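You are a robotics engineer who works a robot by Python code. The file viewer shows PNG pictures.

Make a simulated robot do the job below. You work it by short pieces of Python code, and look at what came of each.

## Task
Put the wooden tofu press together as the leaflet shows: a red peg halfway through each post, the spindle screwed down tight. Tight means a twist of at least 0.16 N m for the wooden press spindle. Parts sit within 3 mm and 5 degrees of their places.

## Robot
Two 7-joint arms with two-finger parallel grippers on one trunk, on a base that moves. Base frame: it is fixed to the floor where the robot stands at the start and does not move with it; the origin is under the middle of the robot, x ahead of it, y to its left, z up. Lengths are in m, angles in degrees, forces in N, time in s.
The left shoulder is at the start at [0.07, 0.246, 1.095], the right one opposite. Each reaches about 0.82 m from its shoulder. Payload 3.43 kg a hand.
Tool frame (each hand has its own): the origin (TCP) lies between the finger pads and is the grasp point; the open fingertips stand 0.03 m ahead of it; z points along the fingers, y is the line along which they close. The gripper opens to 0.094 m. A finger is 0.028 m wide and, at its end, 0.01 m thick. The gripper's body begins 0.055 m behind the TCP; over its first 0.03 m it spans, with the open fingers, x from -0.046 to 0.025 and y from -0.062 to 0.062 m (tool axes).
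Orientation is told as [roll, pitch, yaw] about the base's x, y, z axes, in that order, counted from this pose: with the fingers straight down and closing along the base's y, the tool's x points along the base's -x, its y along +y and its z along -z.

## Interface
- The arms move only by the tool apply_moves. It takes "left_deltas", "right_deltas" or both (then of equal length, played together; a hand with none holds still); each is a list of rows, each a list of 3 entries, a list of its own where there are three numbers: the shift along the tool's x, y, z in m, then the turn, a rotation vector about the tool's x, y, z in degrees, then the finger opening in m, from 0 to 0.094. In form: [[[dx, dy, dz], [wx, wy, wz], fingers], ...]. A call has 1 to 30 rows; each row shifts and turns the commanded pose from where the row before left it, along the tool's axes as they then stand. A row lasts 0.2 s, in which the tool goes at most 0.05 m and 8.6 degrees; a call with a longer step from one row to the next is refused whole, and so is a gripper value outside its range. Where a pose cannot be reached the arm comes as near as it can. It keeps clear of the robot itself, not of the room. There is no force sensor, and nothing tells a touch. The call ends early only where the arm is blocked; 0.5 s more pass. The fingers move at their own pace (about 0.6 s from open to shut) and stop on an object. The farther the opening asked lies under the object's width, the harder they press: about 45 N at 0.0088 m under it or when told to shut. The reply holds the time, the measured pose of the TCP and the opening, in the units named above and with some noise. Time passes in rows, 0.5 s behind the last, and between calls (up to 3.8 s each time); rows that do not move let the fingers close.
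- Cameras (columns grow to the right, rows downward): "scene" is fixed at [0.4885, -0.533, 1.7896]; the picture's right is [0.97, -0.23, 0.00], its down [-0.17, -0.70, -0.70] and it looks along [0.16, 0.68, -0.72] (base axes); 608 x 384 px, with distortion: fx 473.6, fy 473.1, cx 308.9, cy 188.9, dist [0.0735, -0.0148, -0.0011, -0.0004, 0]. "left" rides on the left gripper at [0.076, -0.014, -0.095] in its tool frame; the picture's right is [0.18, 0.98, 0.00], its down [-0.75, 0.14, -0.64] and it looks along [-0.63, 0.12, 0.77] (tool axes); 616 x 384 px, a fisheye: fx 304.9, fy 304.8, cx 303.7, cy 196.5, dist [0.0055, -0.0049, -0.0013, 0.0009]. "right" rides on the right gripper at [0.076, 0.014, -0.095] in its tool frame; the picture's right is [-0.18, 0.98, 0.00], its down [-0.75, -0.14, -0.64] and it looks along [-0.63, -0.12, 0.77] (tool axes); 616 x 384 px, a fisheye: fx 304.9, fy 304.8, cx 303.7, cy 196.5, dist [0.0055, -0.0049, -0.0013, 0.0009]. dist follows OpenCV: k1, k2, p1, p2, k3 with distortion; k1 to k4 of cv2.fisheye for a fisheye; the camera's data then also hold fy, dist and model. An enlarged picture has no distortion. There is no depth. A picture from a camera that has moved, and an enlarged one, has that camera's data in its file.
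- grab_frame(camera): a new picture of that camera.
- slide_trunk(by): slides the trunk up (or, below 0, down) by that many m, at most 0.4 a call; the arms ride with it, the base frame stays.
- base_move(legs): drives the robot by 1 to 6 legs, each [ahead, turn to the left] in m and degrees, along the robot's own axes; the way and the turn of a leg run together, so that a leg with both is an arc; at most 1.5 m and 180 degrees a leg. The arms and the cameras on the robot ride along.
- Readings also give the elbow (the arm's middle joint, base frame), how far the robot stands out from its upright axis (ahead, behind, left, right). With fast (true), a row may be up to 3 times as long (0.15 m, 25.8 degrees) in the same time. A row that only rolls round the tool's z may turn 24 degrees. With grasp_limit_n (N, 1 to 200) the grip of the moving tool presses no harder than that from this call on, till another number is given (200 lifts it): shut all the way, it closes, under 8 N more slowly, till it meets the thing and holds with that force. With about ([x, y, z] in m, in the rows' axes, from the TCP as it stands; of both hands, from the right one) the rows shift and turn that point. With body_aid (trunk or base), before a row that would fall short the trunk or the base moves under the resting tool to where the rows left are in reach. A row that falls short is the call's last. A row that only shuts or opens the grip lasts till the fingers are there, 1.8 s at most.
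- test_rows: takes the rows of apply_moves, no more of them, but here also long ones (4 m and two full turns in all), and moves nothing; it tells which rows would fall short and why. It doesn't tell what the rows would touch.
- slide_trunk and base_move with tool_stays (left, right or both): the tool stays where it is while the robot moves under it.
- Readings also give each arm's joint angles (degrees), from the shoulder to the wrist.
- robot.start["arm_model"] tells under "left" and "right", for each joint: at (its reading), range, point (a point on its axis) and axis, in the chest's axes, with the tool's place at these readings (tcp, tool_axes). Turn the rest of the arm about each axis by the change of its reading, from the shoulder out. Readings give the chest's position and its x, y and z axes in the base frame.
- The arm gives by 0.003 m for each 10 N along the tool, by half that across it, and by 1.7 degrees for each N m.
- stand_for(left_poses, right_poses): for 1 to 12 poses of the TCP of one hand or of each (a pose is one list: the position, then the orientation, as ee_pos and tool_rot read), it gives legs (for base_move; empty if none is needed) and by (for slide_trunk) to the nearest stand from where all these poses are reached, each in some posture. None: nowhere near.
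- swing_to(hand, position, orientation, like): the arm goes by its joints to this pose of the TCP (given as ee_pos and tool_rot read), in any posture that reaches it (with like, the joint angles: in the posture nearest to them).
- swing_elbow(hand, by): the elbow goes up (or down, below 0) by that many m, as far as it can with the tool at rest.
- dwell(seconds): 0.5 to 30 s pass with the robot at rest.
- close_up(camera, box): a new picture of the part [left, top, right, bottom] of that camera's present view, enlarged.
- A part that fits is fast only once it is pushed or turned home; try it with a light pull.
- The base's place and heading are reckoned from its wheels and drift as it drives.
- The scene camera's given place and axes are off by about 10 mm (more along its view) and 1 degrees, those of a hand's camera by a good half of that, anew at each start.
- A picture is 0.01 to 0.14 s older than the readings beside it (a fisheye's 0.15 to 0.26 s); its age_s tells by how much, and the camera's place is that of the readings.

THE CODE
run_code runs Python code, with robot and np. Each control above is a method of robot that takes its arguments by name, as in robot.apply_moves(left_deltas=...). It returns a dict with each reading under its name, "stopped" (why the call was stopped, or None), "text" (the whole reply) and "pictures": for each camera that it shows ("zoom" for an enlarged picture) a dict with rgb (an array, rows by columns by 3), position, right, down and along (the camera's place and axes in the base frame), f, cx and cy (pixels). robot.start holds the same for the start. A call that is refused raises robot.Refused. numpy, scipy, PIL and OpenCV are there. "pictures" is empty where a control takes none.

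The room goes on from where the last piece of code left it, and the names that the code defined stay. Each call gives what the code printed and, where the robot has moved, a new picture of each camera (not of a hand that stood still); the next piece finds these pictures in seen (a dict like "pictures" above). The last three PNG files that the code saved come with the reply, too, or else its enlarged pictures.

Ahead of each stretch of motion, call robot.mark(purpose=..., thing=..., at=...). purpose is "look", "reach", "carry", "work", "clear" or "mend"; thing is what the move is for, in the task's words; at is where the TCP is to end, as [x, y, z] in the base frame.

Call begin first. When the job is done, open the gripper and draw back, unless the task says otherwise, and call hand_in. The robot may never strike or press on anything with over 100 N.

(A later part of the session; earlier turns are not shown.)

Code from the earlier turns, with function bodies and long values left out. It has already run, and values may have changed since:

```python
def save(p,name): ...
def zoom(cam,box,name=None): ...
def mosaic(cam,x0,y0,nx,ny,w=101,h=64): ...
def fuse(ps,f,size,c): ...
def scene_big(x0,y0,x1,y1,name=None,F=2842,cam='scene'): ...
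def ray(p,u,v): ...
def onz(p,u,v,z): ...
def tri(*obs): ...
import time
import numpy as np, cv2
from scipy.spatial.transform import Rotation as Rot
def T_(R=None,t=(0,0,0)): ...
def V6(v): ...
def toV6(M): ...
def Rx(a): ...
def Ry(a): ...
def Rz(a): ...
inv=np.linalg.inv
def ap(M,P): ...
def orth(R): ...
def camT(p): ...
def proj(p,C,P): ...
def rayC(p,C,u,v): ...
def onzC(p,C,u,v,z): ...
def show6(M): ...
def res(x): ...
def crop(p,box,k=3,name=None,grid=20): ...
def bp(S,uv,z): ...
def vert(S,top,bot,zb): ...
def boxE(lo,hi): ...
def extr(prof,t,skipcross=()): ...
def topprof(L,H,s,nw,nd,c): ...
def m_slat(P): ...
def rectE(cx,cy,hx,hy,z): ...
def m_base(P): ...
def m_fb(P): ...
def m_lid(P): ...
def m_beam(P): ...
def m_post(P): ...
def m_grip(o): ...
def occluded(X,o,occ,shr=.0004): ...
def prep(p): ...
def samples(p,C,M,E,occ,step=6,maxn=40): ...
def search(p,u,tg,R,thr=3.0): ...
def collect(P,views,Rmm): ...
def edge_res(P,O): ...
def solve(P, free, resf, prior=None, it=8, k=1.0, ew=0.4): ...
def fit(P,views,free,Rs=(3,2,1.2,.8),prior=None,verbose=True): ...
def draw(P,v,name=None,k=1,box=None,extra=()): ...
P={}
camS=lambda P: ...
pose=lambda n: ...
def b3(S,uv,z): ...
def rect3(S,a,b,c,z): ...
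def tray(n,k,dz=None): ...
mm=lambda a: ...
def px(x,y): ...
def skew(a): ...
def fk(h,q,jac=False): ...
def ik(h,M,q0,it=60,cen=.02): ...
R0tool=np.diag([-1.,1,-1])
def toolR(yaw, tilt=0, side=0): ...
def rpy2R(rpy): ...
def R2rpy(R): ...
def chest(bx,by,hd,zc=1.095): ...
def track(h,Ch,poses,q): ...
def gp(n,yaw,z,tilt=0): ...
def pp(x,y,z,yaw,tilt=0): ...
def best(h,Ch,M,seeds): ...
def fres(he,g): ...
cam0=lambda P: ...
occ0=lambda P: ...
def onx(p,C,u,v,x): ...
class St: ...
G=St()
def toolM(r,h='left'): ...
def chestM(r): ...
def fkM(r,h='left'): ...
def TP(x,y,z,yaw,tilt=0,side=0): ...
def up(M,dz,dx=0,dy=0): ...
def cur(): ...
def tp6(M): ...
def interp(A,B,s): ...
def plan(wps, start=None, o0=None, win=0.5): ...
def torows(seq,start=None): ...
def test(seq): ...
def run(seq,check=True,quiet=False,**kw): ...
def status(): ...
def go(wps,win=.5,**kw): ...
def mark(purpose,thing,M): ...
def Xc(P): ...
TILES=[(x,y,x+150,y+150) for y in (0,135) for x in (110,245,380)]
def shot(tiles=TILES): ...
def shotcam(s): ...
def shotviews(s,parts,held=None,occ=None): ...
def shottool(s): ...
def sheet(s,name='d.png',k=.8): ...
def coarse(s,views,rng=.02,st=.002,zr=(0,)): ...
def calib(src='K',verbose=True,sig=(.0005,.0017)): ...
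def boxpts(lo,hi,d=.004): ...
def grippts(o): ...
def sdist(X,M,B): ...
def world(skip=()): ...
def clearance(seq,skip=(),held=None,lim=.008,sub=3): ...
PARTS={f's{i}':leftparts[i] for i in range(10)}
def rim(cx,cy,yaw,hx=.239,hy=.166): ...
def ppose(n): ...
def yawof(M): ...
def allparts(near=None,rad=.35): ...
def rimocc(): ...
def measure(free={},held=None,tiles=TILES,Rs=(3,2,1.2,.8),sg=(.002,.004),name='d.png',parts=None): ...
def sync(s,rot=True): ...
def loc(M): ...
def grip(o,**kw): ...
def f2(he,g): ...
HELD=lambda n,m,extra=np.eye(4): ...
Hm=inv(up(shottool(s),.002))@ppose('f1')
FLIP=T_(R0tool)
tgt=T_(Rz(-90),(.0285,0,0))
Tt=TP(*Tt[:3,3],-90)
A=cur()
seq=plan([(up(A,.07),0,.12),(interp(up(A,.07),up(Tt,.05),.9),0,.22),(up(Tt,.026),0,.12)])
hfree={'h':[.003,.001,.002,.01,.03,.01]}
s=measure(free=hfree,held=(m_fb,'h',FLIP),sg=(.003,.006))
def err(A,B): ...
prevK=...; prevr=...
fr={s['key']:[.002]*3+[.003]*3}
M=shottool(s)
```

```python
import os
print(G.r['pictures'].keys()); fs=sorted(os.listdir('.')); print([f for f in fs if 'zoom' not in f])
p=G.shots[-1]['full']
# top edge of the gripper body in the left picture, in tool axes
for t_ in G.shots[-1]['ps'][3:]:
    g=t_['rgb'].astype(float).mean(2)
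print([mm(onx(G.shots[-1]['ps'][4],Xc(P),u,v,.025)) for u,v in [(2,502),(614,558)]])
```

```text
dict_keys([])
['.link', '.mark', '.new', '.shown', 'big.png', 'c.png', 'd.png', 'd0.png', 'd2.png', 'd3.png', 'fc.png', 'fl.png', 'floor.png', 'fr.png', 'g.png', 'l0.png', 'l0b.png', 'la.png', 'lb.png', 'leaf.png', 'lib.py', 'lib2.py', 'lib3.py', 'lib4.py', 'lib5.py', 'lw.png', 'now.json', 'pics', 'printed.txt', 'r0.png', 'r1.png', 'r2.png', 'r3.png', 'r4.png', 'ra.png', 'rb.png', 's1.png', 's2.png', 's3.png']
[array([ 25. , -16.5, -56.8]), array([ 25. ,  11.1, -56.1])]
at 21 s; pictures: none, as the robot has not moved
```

```python
def m_grip(o):
    B=[]
    for sg in (1,-1):
        for lo,hi in [((-.015,o/2-.0025,-.06),(.015,o/2+.0115,.031)),((-.0155,o/2-.005,-.06),(.0155,o/2+.017,.004)),((-.018,o/2-.004,-.06),(.018,o/2+.021,-.042))]:
            B.append((lo,hi) if sg>0 else ((lo[0],-hi[1],lo[2]),(hi[0],-lo[1],hi[2])))
    B+=[((-.046,-.064,-.085),(.0255,.064,-.0555)),((-.046,-.05,-.25),(.03,.05,-.08))]
    return np.array(B)
def measure(free={},held=None,tiles=TILES,Rs=(3,2,1.2,.8),sg=(.002,.003),name='d.png',parts=None,co=0):
    s=shot(tiles); s['C0']=G.ST@toolM(s['r'])@Xc(P); vs=shotviews(s,parts or allparts(),held,rimocc())
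    if co: print('coarse',coarse(s,shotviews(s,parts or allparts(),None,rimocc()),co,.001)); vs=shotviews(s,parts or allparts(),held,rimocc())
    fr={s['key']:[sg[0]]*3+[sg[1]]*3}; fr.update(free)
    sd,O=fit(P,vs,fr,Rs=Rs); s['sd']=sd
    M=shottool(s); print('seen',tp6(M),'seen-cmd',(tp6(M)-tp6(cur())).round(2),'seen-read',(tp6(M)-tp6(G.ST@toolM(s['r']))).round(1))
    if held:
        s['part']=M@V6(P[held[1]])@held[2]; s['H']=V6(P[held[1]])@held[2]; print('h',show6(V6(P[held[1]])),'part',show6(s['part']))
    if name: sheet(s,name,.7)
    sync(s); return s
x,ST,e=calib('r',verbose=0); P['he'][:]=x[:6]; G.ST=ST
sd,O=fit(P,s['views'],fr,Rs=(1.2,.8)); sync(s)
H=V6(P['h'])@FLIP
Tt=T_(Rz(-90),(.0285,0,0))@inv(H)
go([(loc(up(Tt,.0205)),0,.02)])
s=measure(free=hfree,held=(m_fb,'h',FLIP))
```

```text
n 699 med 0.25 inl 0.95
t 22.6 cmd [ 25.11  -3.78  53.84 -90.2   -0.13  -0.35] open 0.0484 
  read-cmd [ 0.42 -0.28 -0.8  -0.03 -0.05 -0.08] fk-cmd [ 1.3  -0.35 -1.01 -0.02 -0.18 -0.02] 
  q [122.5, 3.8, -66.5, 102.6, 79.8, -72.6, -71.7] chest [-0.0619, 0.4757, 1.0937]
n 580 med 0.47 inl 0.83
seen [ 28.61  -3.74  53.2  -89.76   0.    -0.46] seen-cmd [ 3.5   0.04 -0.64  0.44  0.13 -0.11] seen-read [ 3.1  0.3  0.2  0.5  0.1 -0.2]
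h [ 5.49 -0.14 32.31 -0.05 -0.44  0.21] part [ 28.19   1.74  20.89  -0.41  -0.44 -89.96]
at 23 s; pictures: scene, left, d.png
```

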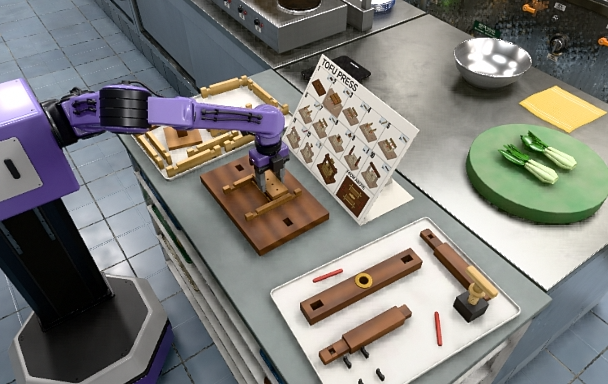

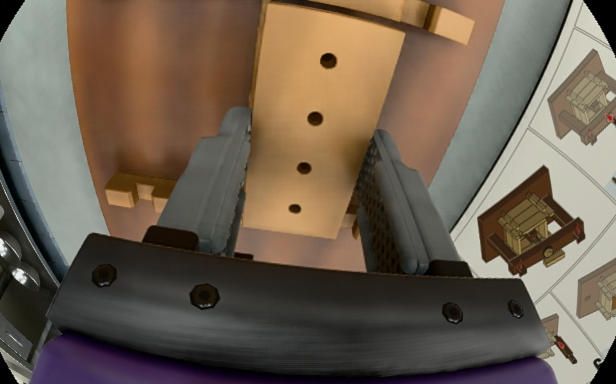

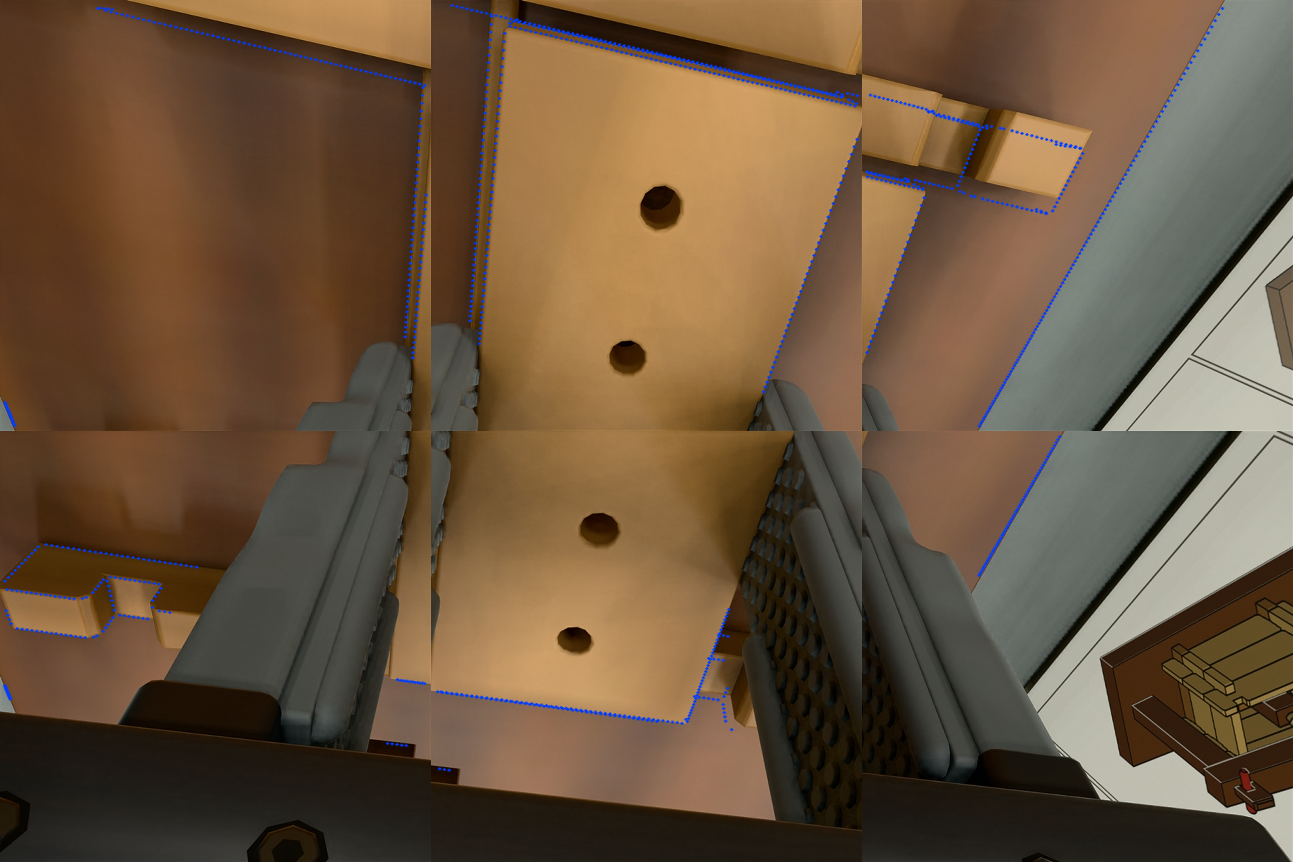

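```python
def score(views):
    O=collect(P,views,.8); r=edge_res(P,O); w=np.concatenate([o[6]*max(.5,.2*o[7]) for o in O]); return float((w*np.exp(-.5*(r/w/.7)**2)).sum())
def robustfit(s,free,sg=(.002,.003),spread=.003):
    k=s['key']; fr={k:[sg[0]]*3+[sg[1]]*3}; fr.update(free); save0={n:P[n].copy() for n in fr}
    A=G.ST@s['K']; cands=[A@s.get('Eprev',np.eye(4)),G.ST@toolM(s['r'])]
    cands+=[up(cands[0],0,dx,dy) for dx,dy in [(spread,0),(-spread,0),(0,spread),(0,-spread)]] if spread else []
    s['C0']=A@Xc(P); out=[]
    for c in cands:
        for n in fr: P[n][:]=save0[n]
        P[k][:]=toV6(inv(s['C0'])@c@Xc(P)); pr={k:P[k].copy()}
        fit(P,s['views'],fr,Rs=(2.5,1.5,.8),verbose=False)
        out.append((score(s['views']),{n:P[n].copy() for n in fr}))
    print('scores',[round(o[0]) for o in out]); b=max(out,key=lambda o:o[0])[1]
    for n in fr: P[n][:]=b[n]
    pr=dict(save0); pr[k]=np.zeros(6)
    return fit(P,s['views'],fr,Rs=(1,.7),prior=pr)[0]
def report(s,held=None,name='d.png'):
    M=shottool(s); print('seen',tp6(M),'seen-cmd',(tp6(M)-tp6(G.ST@s['K'])).round(2),'seen-read',(tp6(M)-tp6(G.ST@toolM(s['r']))).round(1))
    if held:
        s['part']=M@V6(P[held[1]])@held[2]; s['H']=V6(P[held[1]])@held[2]; print('h',show6(V6(P[held[1]])),'part',show6(s['part']))
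    if name: sheet(s,name,.7)
    sync(s)
def measure(free={},held=None,tiles=TILES,sg=(.003,.005),name='d.png',parts=None,spread=.003):
    s=shot(tiles); s['Eprev']=G.E.copy(); shotviews(s,parts or allparts(),held,rimocc())
    s['sd']=robustfit(s,free,sg,spread); report(s,held,name); return s
s['Eprev']=inv(G.ST@G.shots[-2]['K'])@shottool(G.shots[-2])
t=time.time(); robustfit(s,hfree,(.003,.005)); report(s,(m_fb,'h',FLIP)); print(time.time()-t)
```

```text
scores [513, 378, 369, 473, 360, 515]
n 634 med 0.24 inl 0.96
seen [ 28.01  -6.49  52.44 -90.23  -0.21  -0.2 ] seen-cmd [ 2.9  -2.71 -1.4  -0.03 -0.08  0.15] seen-read [ 2.5 -2.4 -0.6  0.  -0.1  0.1]
h [ 5.48 -0.14 32.3  -0.02 -0.39  0.18] part [ 27.78  -0.89  20.17  -0.18  -0.17 -90.4 ]
4.627585172653198
at 23 s; pictures: d.png
```

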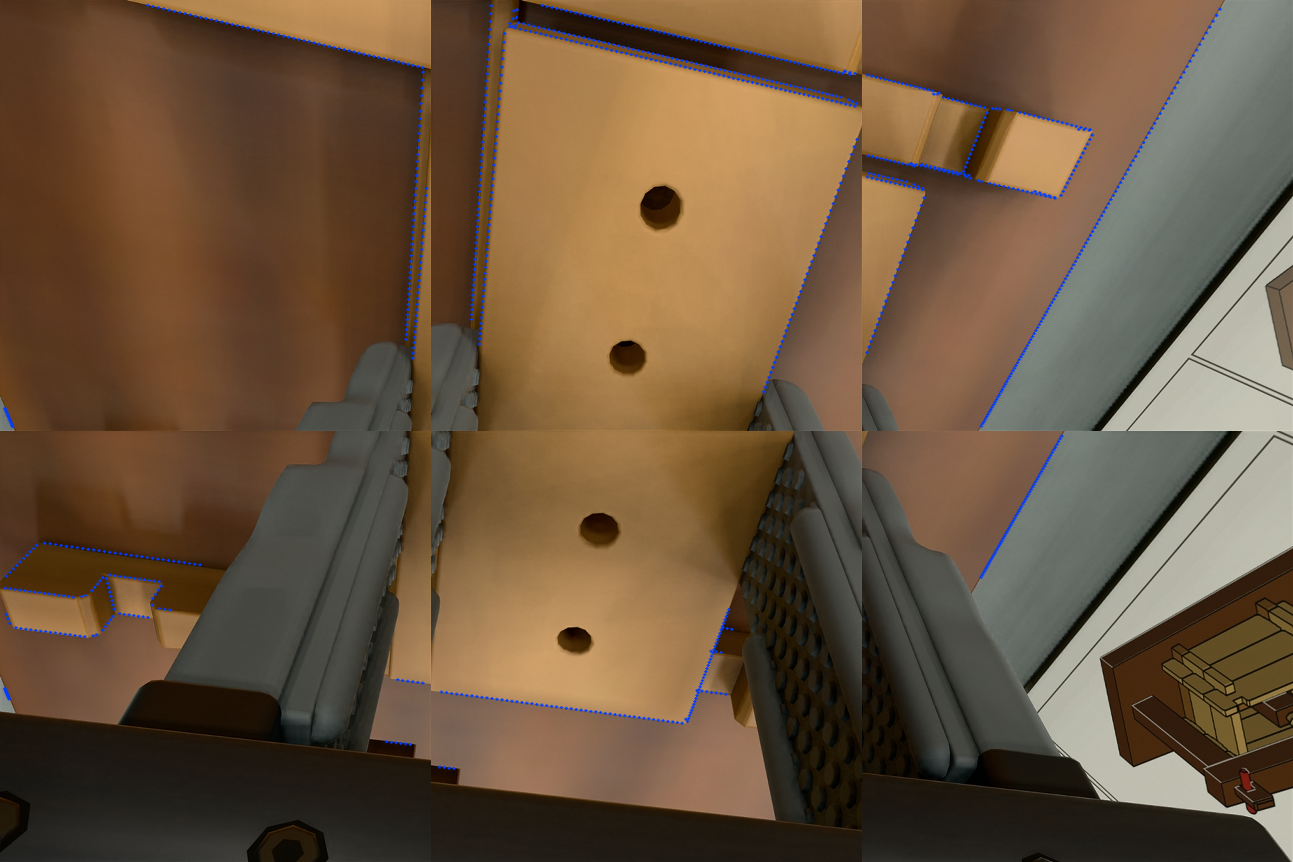

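```python
def cmp(a,b):
    print('true',mm(shottool(b)[:3,3]-shottool(a)[:3,3]),'cmd',mm((G.ST@b['K'])[:3,3]-(G.ST@a['K'])[:3,3]),'read',mm((G.ST@toolM(b['r']))[:3,3]-(G.ST@toolM(a['r']))[:3,3]),'fk',mm((G.ST@fkM(b['r']))[:3,3]-(G.ST@fkM(a['r']))[:3,3]))
for a,b in zip(G.shots[1:-1],G.shots[2:]): cmp(a,b)
Tt=T_(Rz(-90),(.0285,0,0))@inv(s['H'])
go([(loc(up(Tt,.019)),0,.02),(loc(up(Tt,.004)),0,.03)])
s2=measure(free=hfree,held=(m_fb,'h',FLIP)); cmp(s,s2); s=s2
```

```text
true [  34.9  344.9 -238.2] cmd [  34.   345.5 -236.5] read [  35.1  346.6 -237.8] fk [  34.   345.4 -235.8]
true [ -2.2   0.6 -54.5] cmd [ -2.3   0.2 -57.7] read [ -3.5  -1.  -55.4] fk [ -2.5  -0.6 -55.6]
true [ -6.3  22.9 -10.4] cmd [-5.5 23.2 -7.7] read [-5.8 23.5 -8.8] fk [ -6.3  23.2 -10.4]
true [-119.5 -486.3   52.9] cmd [-123.8 -486.3   52.1] read [-120.  -489.1   50.3] fk [-121.6 -487.6   51.1]
true [-4.8  0.6 -5.5] cmd [-4.   1.5 -5.3] read [-7.1  3.9 -4.2] fk [-6.   3.2 -4.8]
t 23.9 cmd [ 25.74  -3.01  37.66 -89.8   -0.3   -0.17] open 0.0484 
  read-cmd [ 1.63 -0.68  0.48 -0.1   0.03 -0.08] fk-cmd [ 1.85 -0.71 -0.31 -0.16  0.1   0.03] 
  q [121.3, 5.0, -65.1, 102.3, 80.3, -70.7, -72.5] chest [-0.0617, 0.4757, 1.0937]
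scores [563, 558, 400, 553, 366, 319]
n 716 med 0.23 inl 0.97
seen [ 27.94  -5.25  38.71 -89.77  -0.28  -0.23] seen-cmd [ 2.2  -2.24  1.05  0.03  0.02 -0.06] seen-read [ 0.6 -1.6  0.6  0.1 -0.1 -0. ]
h [ 5.48 -0.14 32.27 -0.02 -0.46  0.17] part [ 27.65   0.39   6.47  -0.21  -0.18 -89.93]
true [ -0.1   1.2 -13.7] cmd [  0.6   0.8 -16.2] read [  1.9   0.4 -14.9] fk [  1.2   0.4 -15.5]
at 24 s; pictures: scene, left, d.png
```

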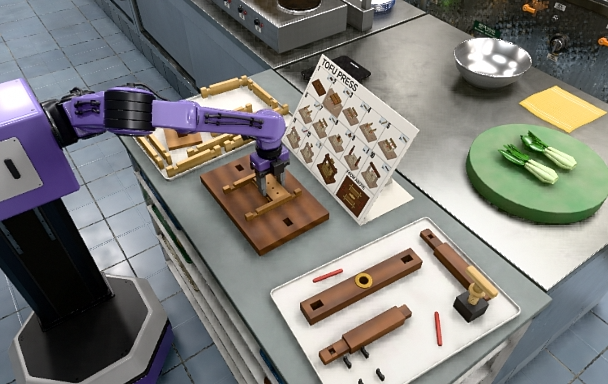

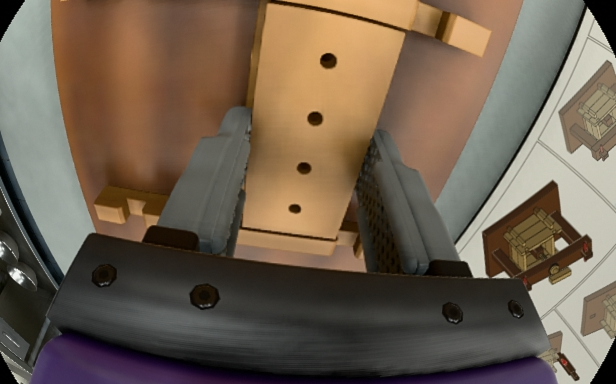

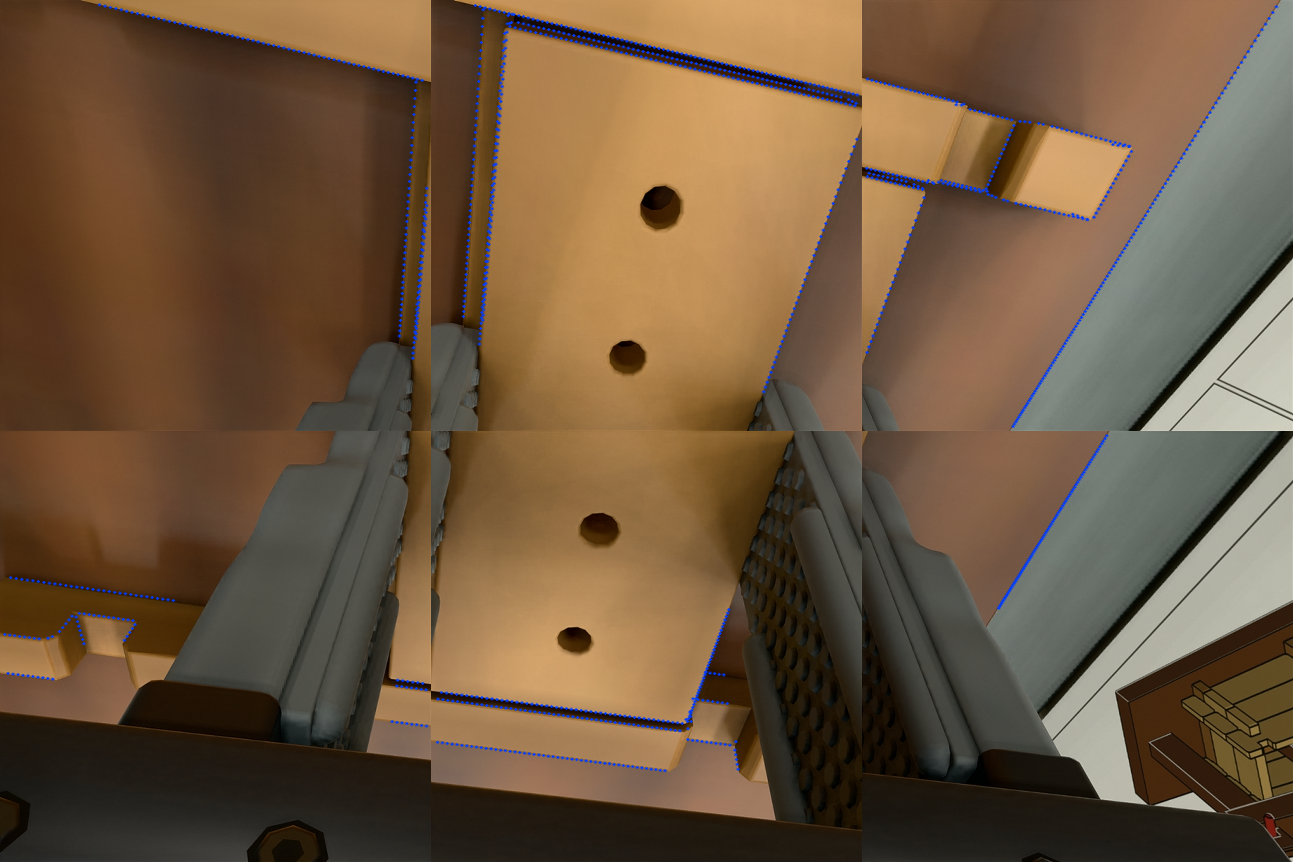

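```python
for r in [l[2] for l in G.log[-3:]]: print(r['clock'],show6(chestM(r)),r['chest axes'],r['right_ee_pos'])
SB=zoom('scene',[215,158,316,222])
vB=dict(p=SB,cam=camS,parts=[PARTS['B'],(m_fb,lambda P:s['part'])],occ=lambda P:[(shottool(s),m_grip(.05))])
draw(P,vB,'d.png',2.5); crop(SB,(170,90,450,330),5,'d2.png');
```

```text
21.4 [ -61.9   475.6  1093.7    -0.      0.01  -69.2 ] [[0.3551, -0.9348, -0.0002], [0.9348, 0.3551, -0.0001], [0.0001, -0.0002, 1.0]] [-0.2137, -0.1483, 1.136]
22.6 [ -61.9   475.7  1093.7    -0.      0.01  -69.2 ] [[0.3551, -0.9348, -0.0001], [0.9348, 0.3551, 0.0], [0.0001, -0.0001, 1.0]] [-0.2138, -0.1482, 1.136]
23.9 [ -61.7   475.7  1093.7    -0.02    0.01  -69.2 ] [[0.3551, -0.9348, -0.0002], [0.9348, 0.3551, -0.0003], [0.0003, -0.0001, 1.0]] [-0.2135, -0.1482, 1.136]
at 24 s; pictures: d.png, d2.png
```

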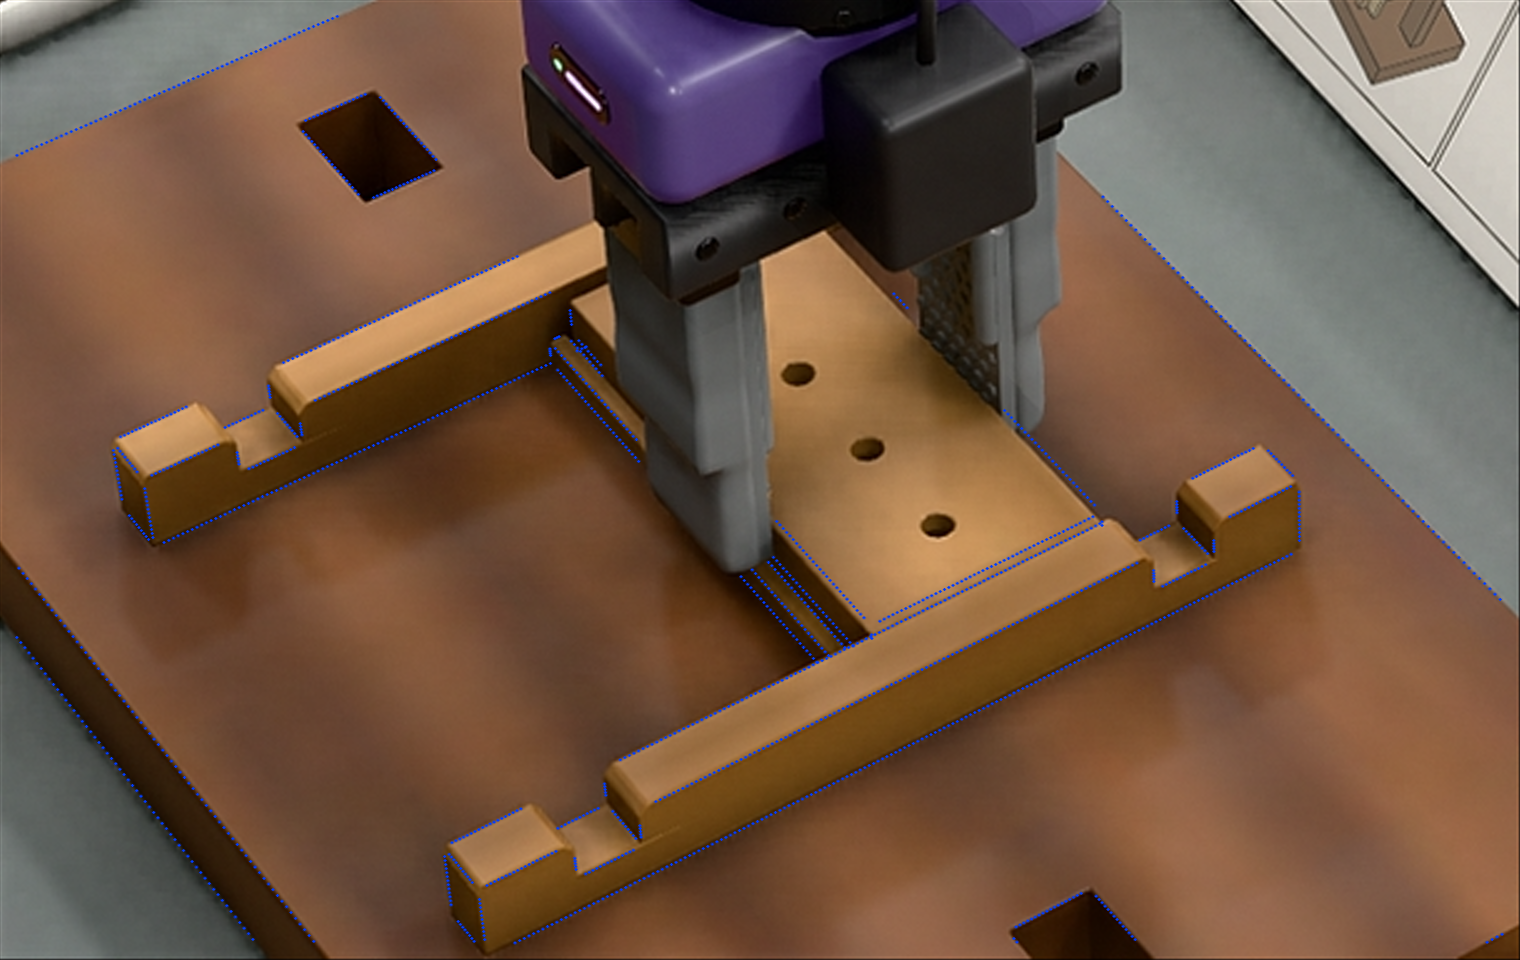

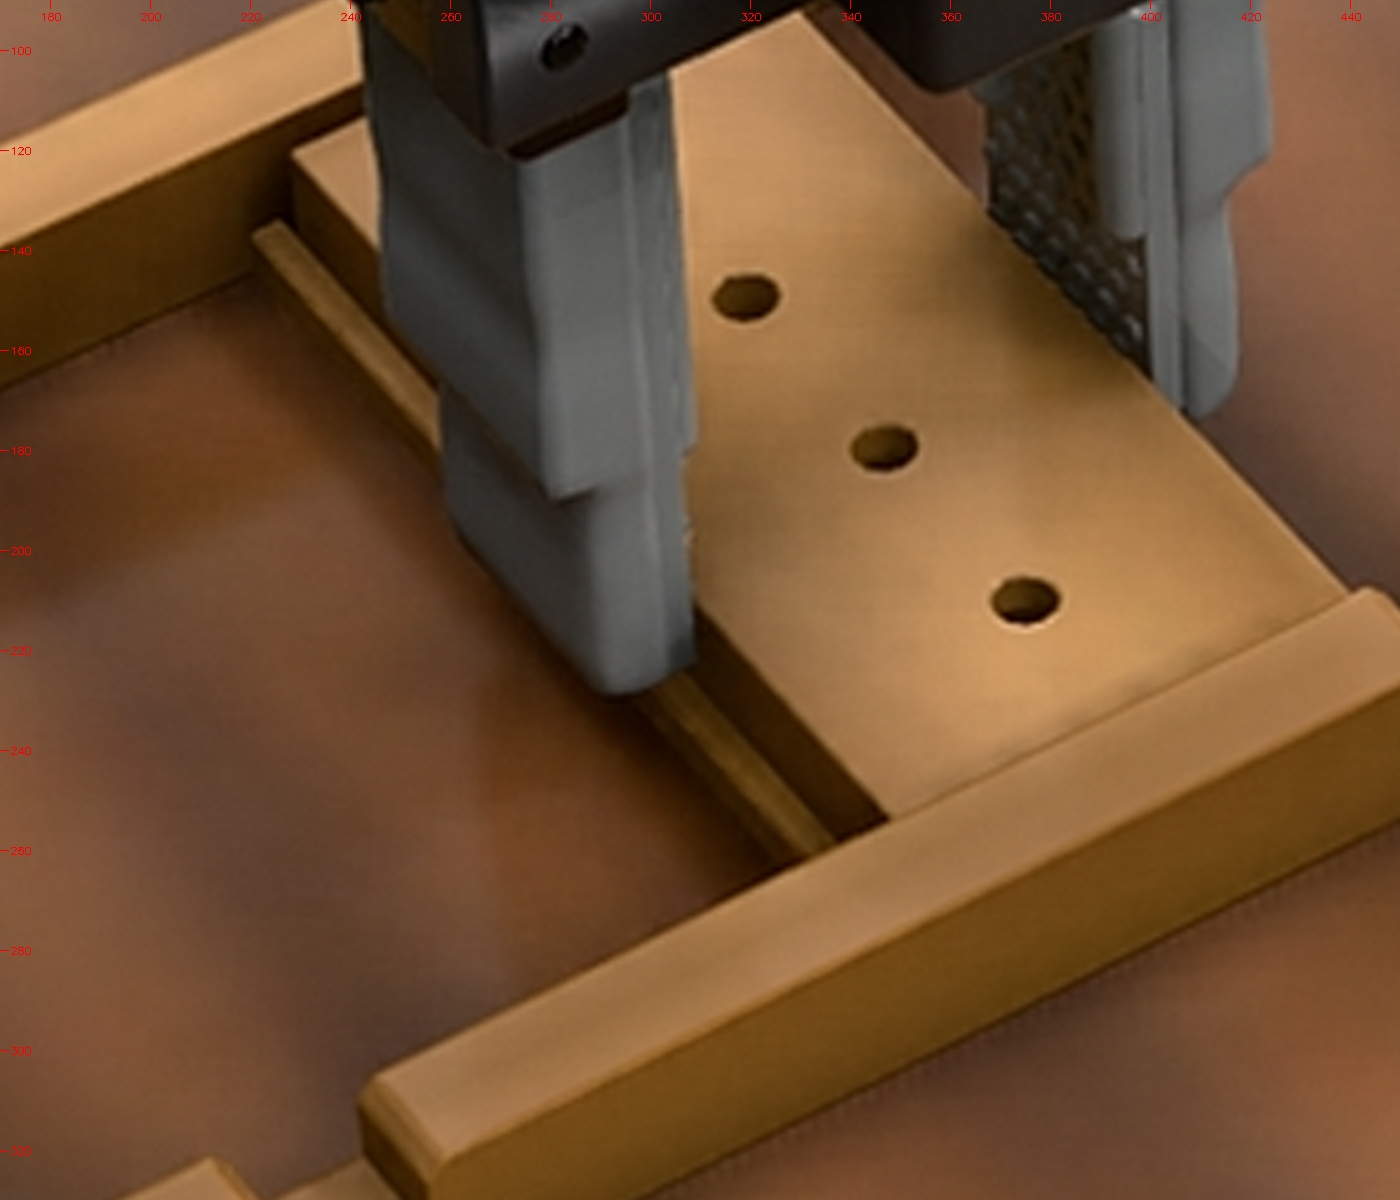

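```python
A=cur()
run([(up(A,-.001,.0004),0),(up(A,-.002,.0007),0)],quiet=True)
mark('clear','floor board',up(cur(),.05))
grip(.058)
P['F1']=np.array([.0285,0,0,0,0,-np.pi/2]); PARTS['F1']=(m_fb,pose('F1'))
M=ppose('f0'); Gf=TP(*ap(M,[.010,0,.002+.03]),yawof(M))
A=cur(); Hv=up(Gf,.045)
seq=plan([(up(A,.04),.058,.1),(up(interp(A,Hv,.4),.09),.062,.2),(up(Hv,.065),.062,.2),(Hv,.062,.12)])
clearance(seq); 
mark('reach','floor board',Gf)
run(seq)
s=measure()
```

```text
grip 0.0577 None t 25.1
rows 21 clear {('grip', 'B'): (1.4, 0), ('grip', 'F1'): (1.9, 0)}
t 29.6 cmd [-128.72  496.74   51.29    7.91   -0.      0.  ] open 0.0615 
  read-cmd [ 1.13 -0.9  -1.05  0.    0.   -0.3 ] fk-cmd [ 0.66  0.67 -1.82 -0.09 -0.02 -0.28] 
  q [146.5, 55.2, -131.0, 133.1, 95.6, -75.6, -77.2] chest [-0.063, 0.4766, 1.0945]
scores [94, 515, 61, 305, 92, 196]
n 728 med 0.25 inl 0.88
seen [-129.19  494.82   51.59    7.7    -0.11   -0.22] seen-cmd [-0.47 -1.92  0.3  -0.21 -0.11 -0.22] seen-read [-1.6 -1.   1.4  0.1 -0.1 -0.2]
at 30 s; pictures: scene, left, d.png
```

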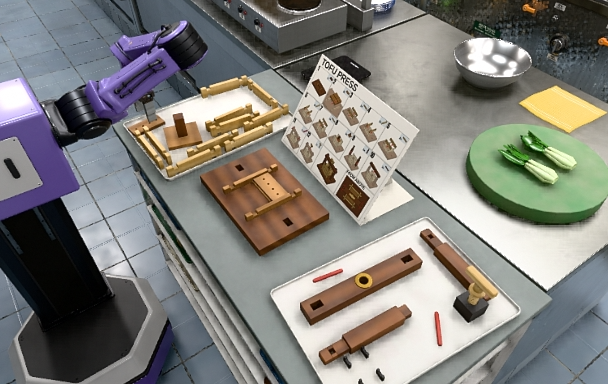

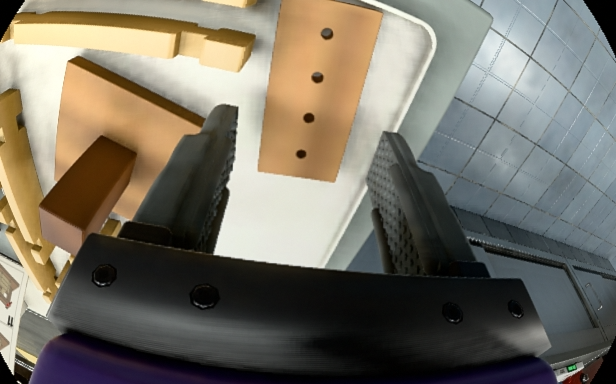

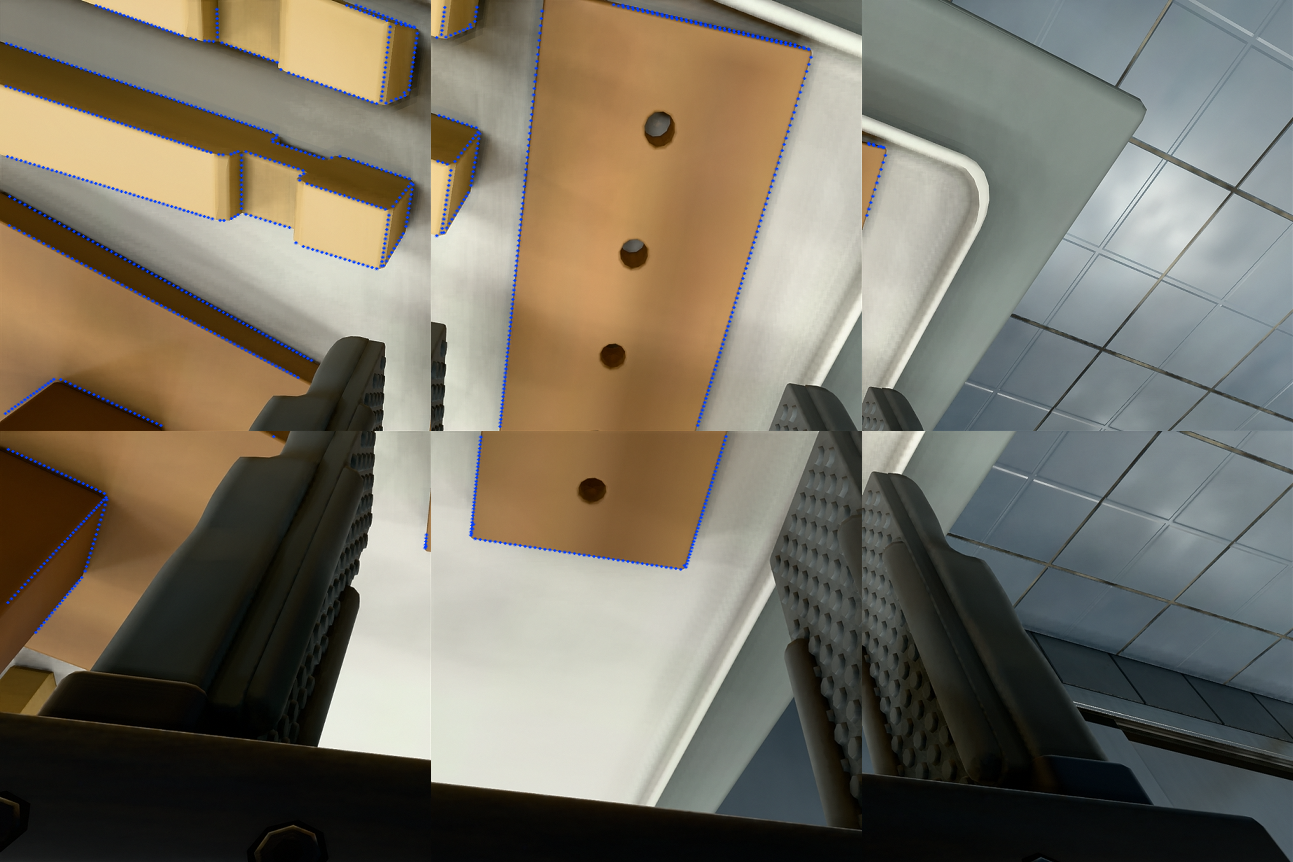

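```python
def scenefit(free,box=(215,158,316,222),name='d2.png',k=2.2,parts=None,Rs=(2.5,1.5,.8),extra_occ=(),crop_=None):
    S=zoom('scene',list(box)) if box[2]-box[0]<=101 and box[3]-box[1]<=64 else scene_big(*box)
    Mt=cur()@G.E
    v=dict(p=S,cam=camS,parts=parts or allparts(np.zeros(3),.2),occ=lambda P:[(Mt,m_grip(G.r['left_opening']))]+list(extra_occ),step=4)
    if free:
        sd,O=fit(P,[v],free,Rs=Rs)
        for n in free: print(n,show6(V6(P[n])) if len(P[n])==6 else mm(P[n]),mm(sd[n]))
    if name: draw(P,v,name,k,crop_)
    return v
vF=scenefit({'F1':[.003,.003,0,0,0,.03],'fb':[.001,.001,.001]})
seq=plan([(loc(up(Gf,.025)),.062,.08),(loc(Gf),.062,.05)]); clearance(seq)
run(seq); grip(0); status()
```

```text
n 768 med 0.36 inl 0.94
F1 [ 27.71   0.33   0.     0.     0.   -89.67] [0.5 1.  0.  0.  0.  2.4]
fb [106.6  49.8  11.3] [1.  0.2 0.9]
rows 7 clear {('grip', 'f0'): (4.1, 6), ('grip', 'rimL'): (3.0, 6), ('grip', 'table'): (0.6, 6)}
t 31.4 cmd [-128.26  498.66    6.      8.13    0.11    0.22] open 0.0615 
  read-cmd [ 0.41 -0.7  -0.06 -0.23  0.08  0.09] fk-cmd [ 1.08  0.54 -1.2  -0.25  0.05 -0.04] 
  q [146.6, 61.4, -124.8, 131.9, 103.1, -72.1, -81.6] chest [-0.0623, 0.4765, 1.094]
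grip 0.0487 None t 32.4
t 32.4 cmd [-128.26  498.66    6.      8.13    0.11    0.22] open 0.0487 
  read-cmd [ 0.61 -0.45  0.14 -0.33  0.06  0.09] fk-cmd [ 1.15  1.09 -1.05 -0.32  0.08  0.06] 
  q [146.6, 61.5, -124.9, 131.8, 103.1, -72.3, -81.4] chest [-0.0623, 0.4767, 1.094]
at 32 s; pictures: scene, left, d2.png
```

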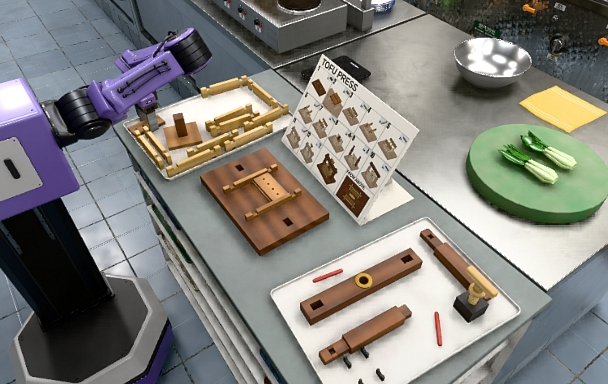

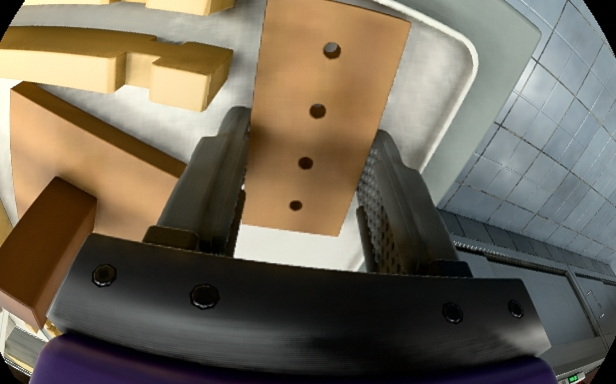

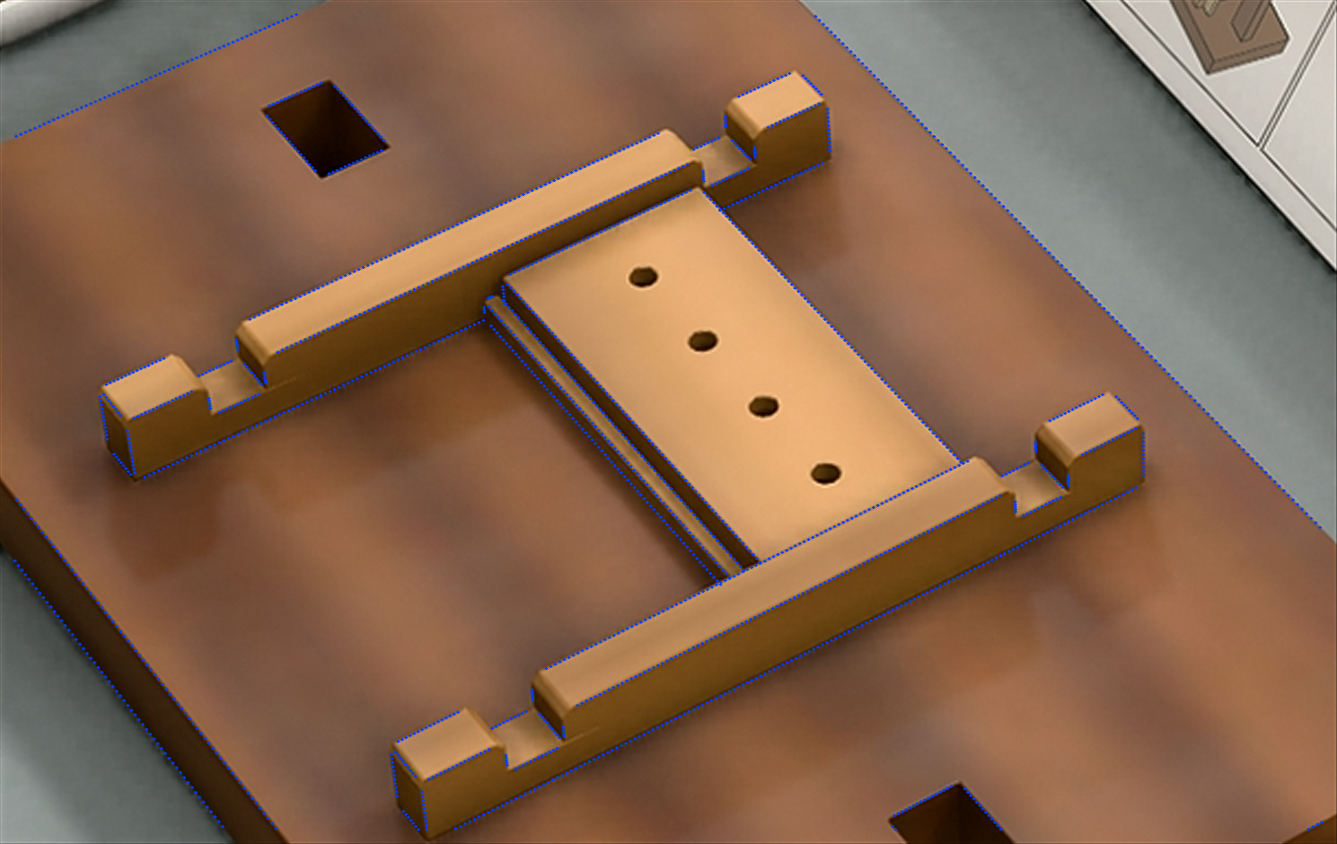

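```python
Hm=inv(cur()@G.E)@ppose('f0'); Hm[1,3]=0; P['h']=toV6(Hm@inv(FLIP)); P['h'][3:]=0; Hm=V6(P['h'])@FLIP; print(mm(P['h']))
del PARTS['f0']
Eb=G.shots[-2]; Eboard=inv(G.ST@Eb['K'])@shottool(Eb); G.E=Eboard.copy(); G.E[2,3]=0
tg=T_(Rz(-90),(-.044,0,0)); Tt=tg@inv(Hm); A=cur(); Hv=loc(up(Tt,.024))
seq=plan([(up(A,.11),0,.14),(up(interp(A,Hv,.5),.09),0,.22),(up(Hv,.025),0,.22),(Hv,0,.1)])
clearance(seq,held=(m_fb(P)[1],Hm))
mark('carry','floor board',Tt)
run(seq)
s=measure(free=hfree,held=(m_fb,'h',FLIP))
```

```text
[10.  0. 32.  0.  0.  0.]
rows 21 clear {('grip', 'table'): (2.5, 0), ('held', 'table'): (0.6, 0), ('held', 'rimL'): (7.0, 0), ('held', 'B'): (6.2, 20)}
Traceback (most recent call last):
  File "code49", line 9, in <module>
    run(seq)
    ~~~^^^^^
RuntimeError: left hand would fall short: row 9, 10 (row 9: joint 4 at its end (1 is at the shoulder); short by 0.02 m and 4.0 degrees; another posture of the arm reaches the last pose; with body_aid the robot looks for a place from which the rows are in reach)
at 32 s; pictures: scene
```

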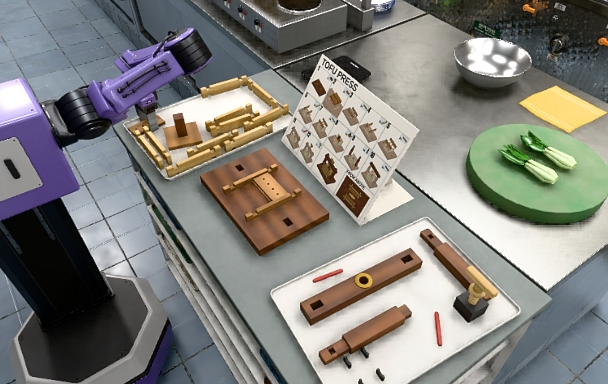

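```python
def via(A,B,s_,x,y,z): M=interp(A,B,s_); M[:3,3]=(x,y,z); return M
seq=plan([(up(A,.085),0,.14),(via(A,Hv,.25,-.05,.43,.125),0,.22),(via(A,Hv,.55,-.015,.27,.11),0,.22),(up(Hv,.025),0,.22),(Hv,0,.1)])
clearance(seq,held=(m_fb(P)[1],Hm),lim=.015)
run(seq)
s=measure(free=hfree,held=(m_fb,'h',FLIP))
```

```text
rows 21 clear {('grip', 's1'): (12.3, 0), ('grip', 'table'): (2.5, 0), ('grip', 'rimL'): (9.6, 0), ('held', 's0'): (14.2, 0), ('held', 's1'): (12.9, 1), ('held', 'table'): (0.6, 0), ('held', 'rimL'): (7.0, 0), ('held', 'B'): (6.2, 20)}
t 37.0 cmd [-46.19  -7.76  56.   -90.04  -0.02   0.06] open 0.0487 
  read-cmd [ 0.95 -1.12 -0.86 -0.02 -0.24 -0.05] fk-cmd [ 1.85 -0.14 -1.55  0.02 -0.21 -0.12] 
  q [116.9, -12.8, -69.1, 115.3, 93.1, -78.8, -71.6] chest [-0.0621, 0.4767, 1.0941]
scores [745, 748, 562, 578, 473, 742]
n 942 med 0.28 inl 0.99
seen [-44.57 -10.77  57.08 -90.1   -0.06   0.28] seen-cmd [ 1.62 -3.01  1.08 -0.06 -0.04  0.22] seen-read [ 0.7 -1.9  1.9 -0.  -0.1 -0. ]
h [10.13 -0.14 29.48  0.04 -0.62  0.39] part [-44.55  -0.61  27.61   0.23  -0.55 -90.5 ]
at 37 s; pictures: scene, left, d.png
```

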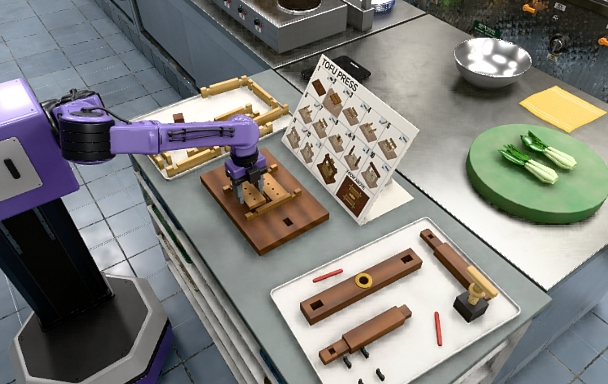

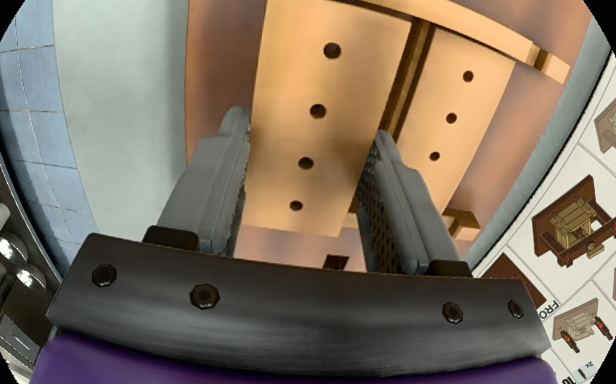

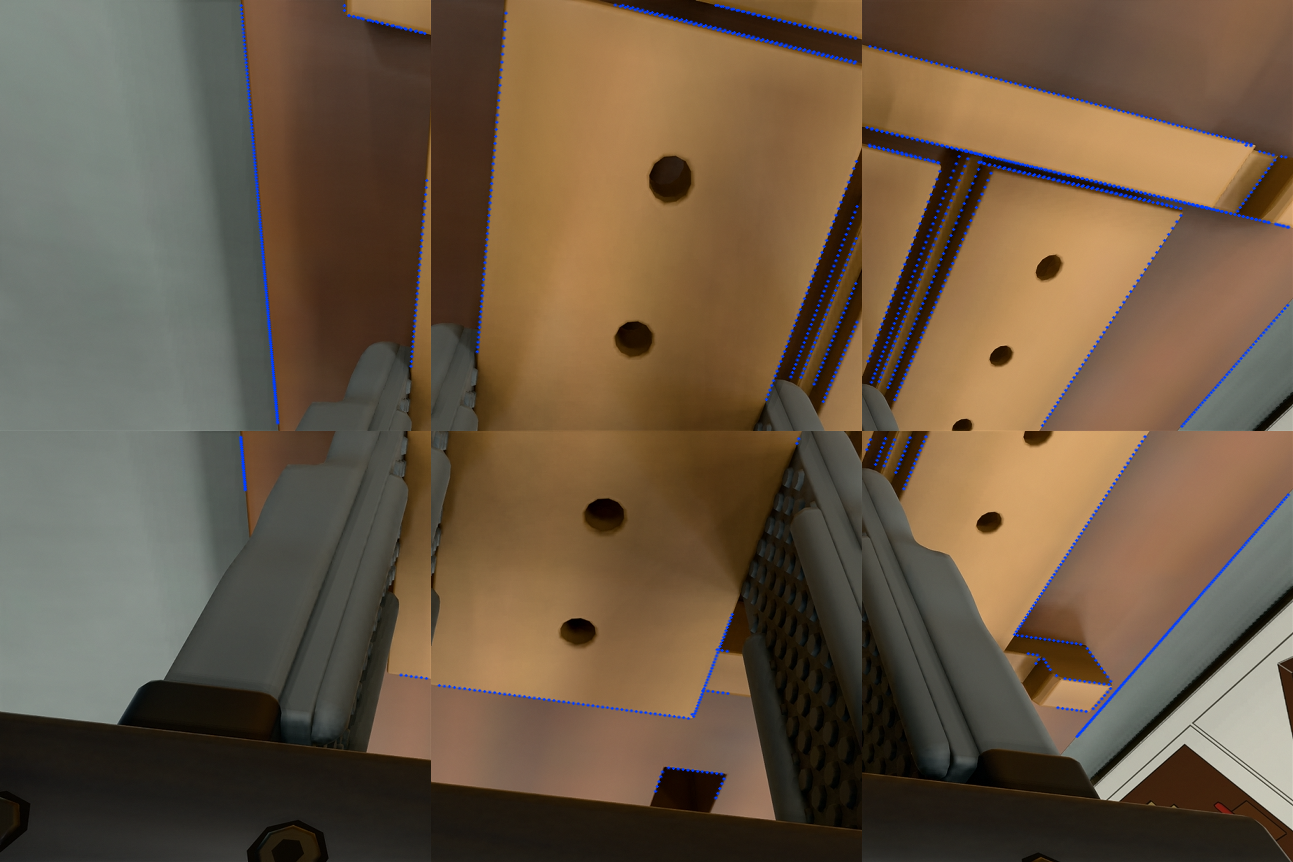

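```python
Tt=T_(Rz(-90),(-.044,0,0))@inv(s['H']); Tt=TP(Tt[0,3],Tt[1,3],.0313,tp6(Tt)[3])
seq1=plan([(loc(up(Tt,.021)),0,.03),(loc(Tt),0,.04)])
def rotabout(M,axis,deg,pt): return T_(None,pt)@T_(Rot.from_rotvec(np.radians(deg)*np.array(axis,float)).as_matrix())@T_(None,-np.array(pt))@M
piv=np.array([-.044-.028-.004,0,.0013])
Tl=up(rotabout(Tt,(0,1,0),-13,piv),.0025)
print(mm(ap(Tl,[[0,-.028,.03],[0,.028,.03],[0,-.0395,.03]])))
seq2=plan([(loc(Tl),.056,.08,25),(loc(up(Tl,0,.019)),.056,.03)],start=seq1[-1][0],o0=.056)
print(test(seq1+seq2))
```

```text
[[-71.9 -10.6   4.7]
 [-17.4 -10.3  17.3]
 [-83.1 -10.7   2.2]]
every row is in reach
at 37 s; pictures: scene
```

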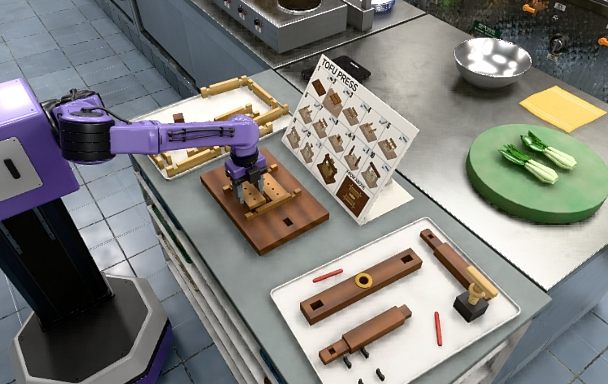

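```python
run(seq1); grip(.057)
P['F0']=np.array([-.044,0,0,0,0,-np.pi/2]); PARTS['F0']=(m_fb,pose('F0'))
Tl=up(Tl,0,0,.0104)
mark('work','floor board',up(Tl,0,.019))
go([(loc(Tl),.057,.08,25)])
s=measure(free={'F0':[.003,.002,0,0,0,.03]}); print(show6(V6(P['F0'])), mm(ap(shottool(s),[[0,-.0285,.03],[0,.0285,.03]])))
```

```text
t 38.5 cmd [-45.46  -7.45  30.22 -89.54   0.04  -0.21] open 0.0487 
  read-cmd [ 0.47  0.62  1.52  0.05 -0.21 -0.14] fk-cmd [-0.93 -0.9   1.62 -0.11 -0.24 -0.15] 
  q [114.4, -11.6, -67.2, 115.3, 95.9, -76.7, -73.6] chest [-0.0634, 0.4743, 1.0955]
grip 0.0602 stopped in row 1 (left hand): the arm was blocked; the commanded pose is now the measured one t 39.2
t 40.8 cmd [-52.75   2.95  38.85 -89.56   0.15  12.79] open 0.0575 
  read-cmd [ 0.41 -0.92  1.79 -0.05 -0.11 -0.12] fk-cmd [ 0.09 -1.88  1.48 -0.11 -0.14 -0.14] 
  q [117.8, -21.0, -64.5, 124.7, 93.0, -59.9, -79.0] chest [-0.0624, 0.4748, 1.0944]
scores [785, 822, 452, 786, 647, 448]
n 1217 med 0.37 inl 0.88
seen [-51.8    0.25  38.45 -89.69   0.06  12.51] seen-cmd [ 0.95 -2.7  -0.4  -0.13 -0.09 -0.28] seen-read [ 0.5 -1.8 -2.2 -0.  -0.1 -0.4]
[-44.87   0.04   0.     0.     0.   -89.83] [[-73.1   0.1   3. ]
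 [-17.5   0.4  15.3]]
at 41 s; pictures: scene, left, d.png
```

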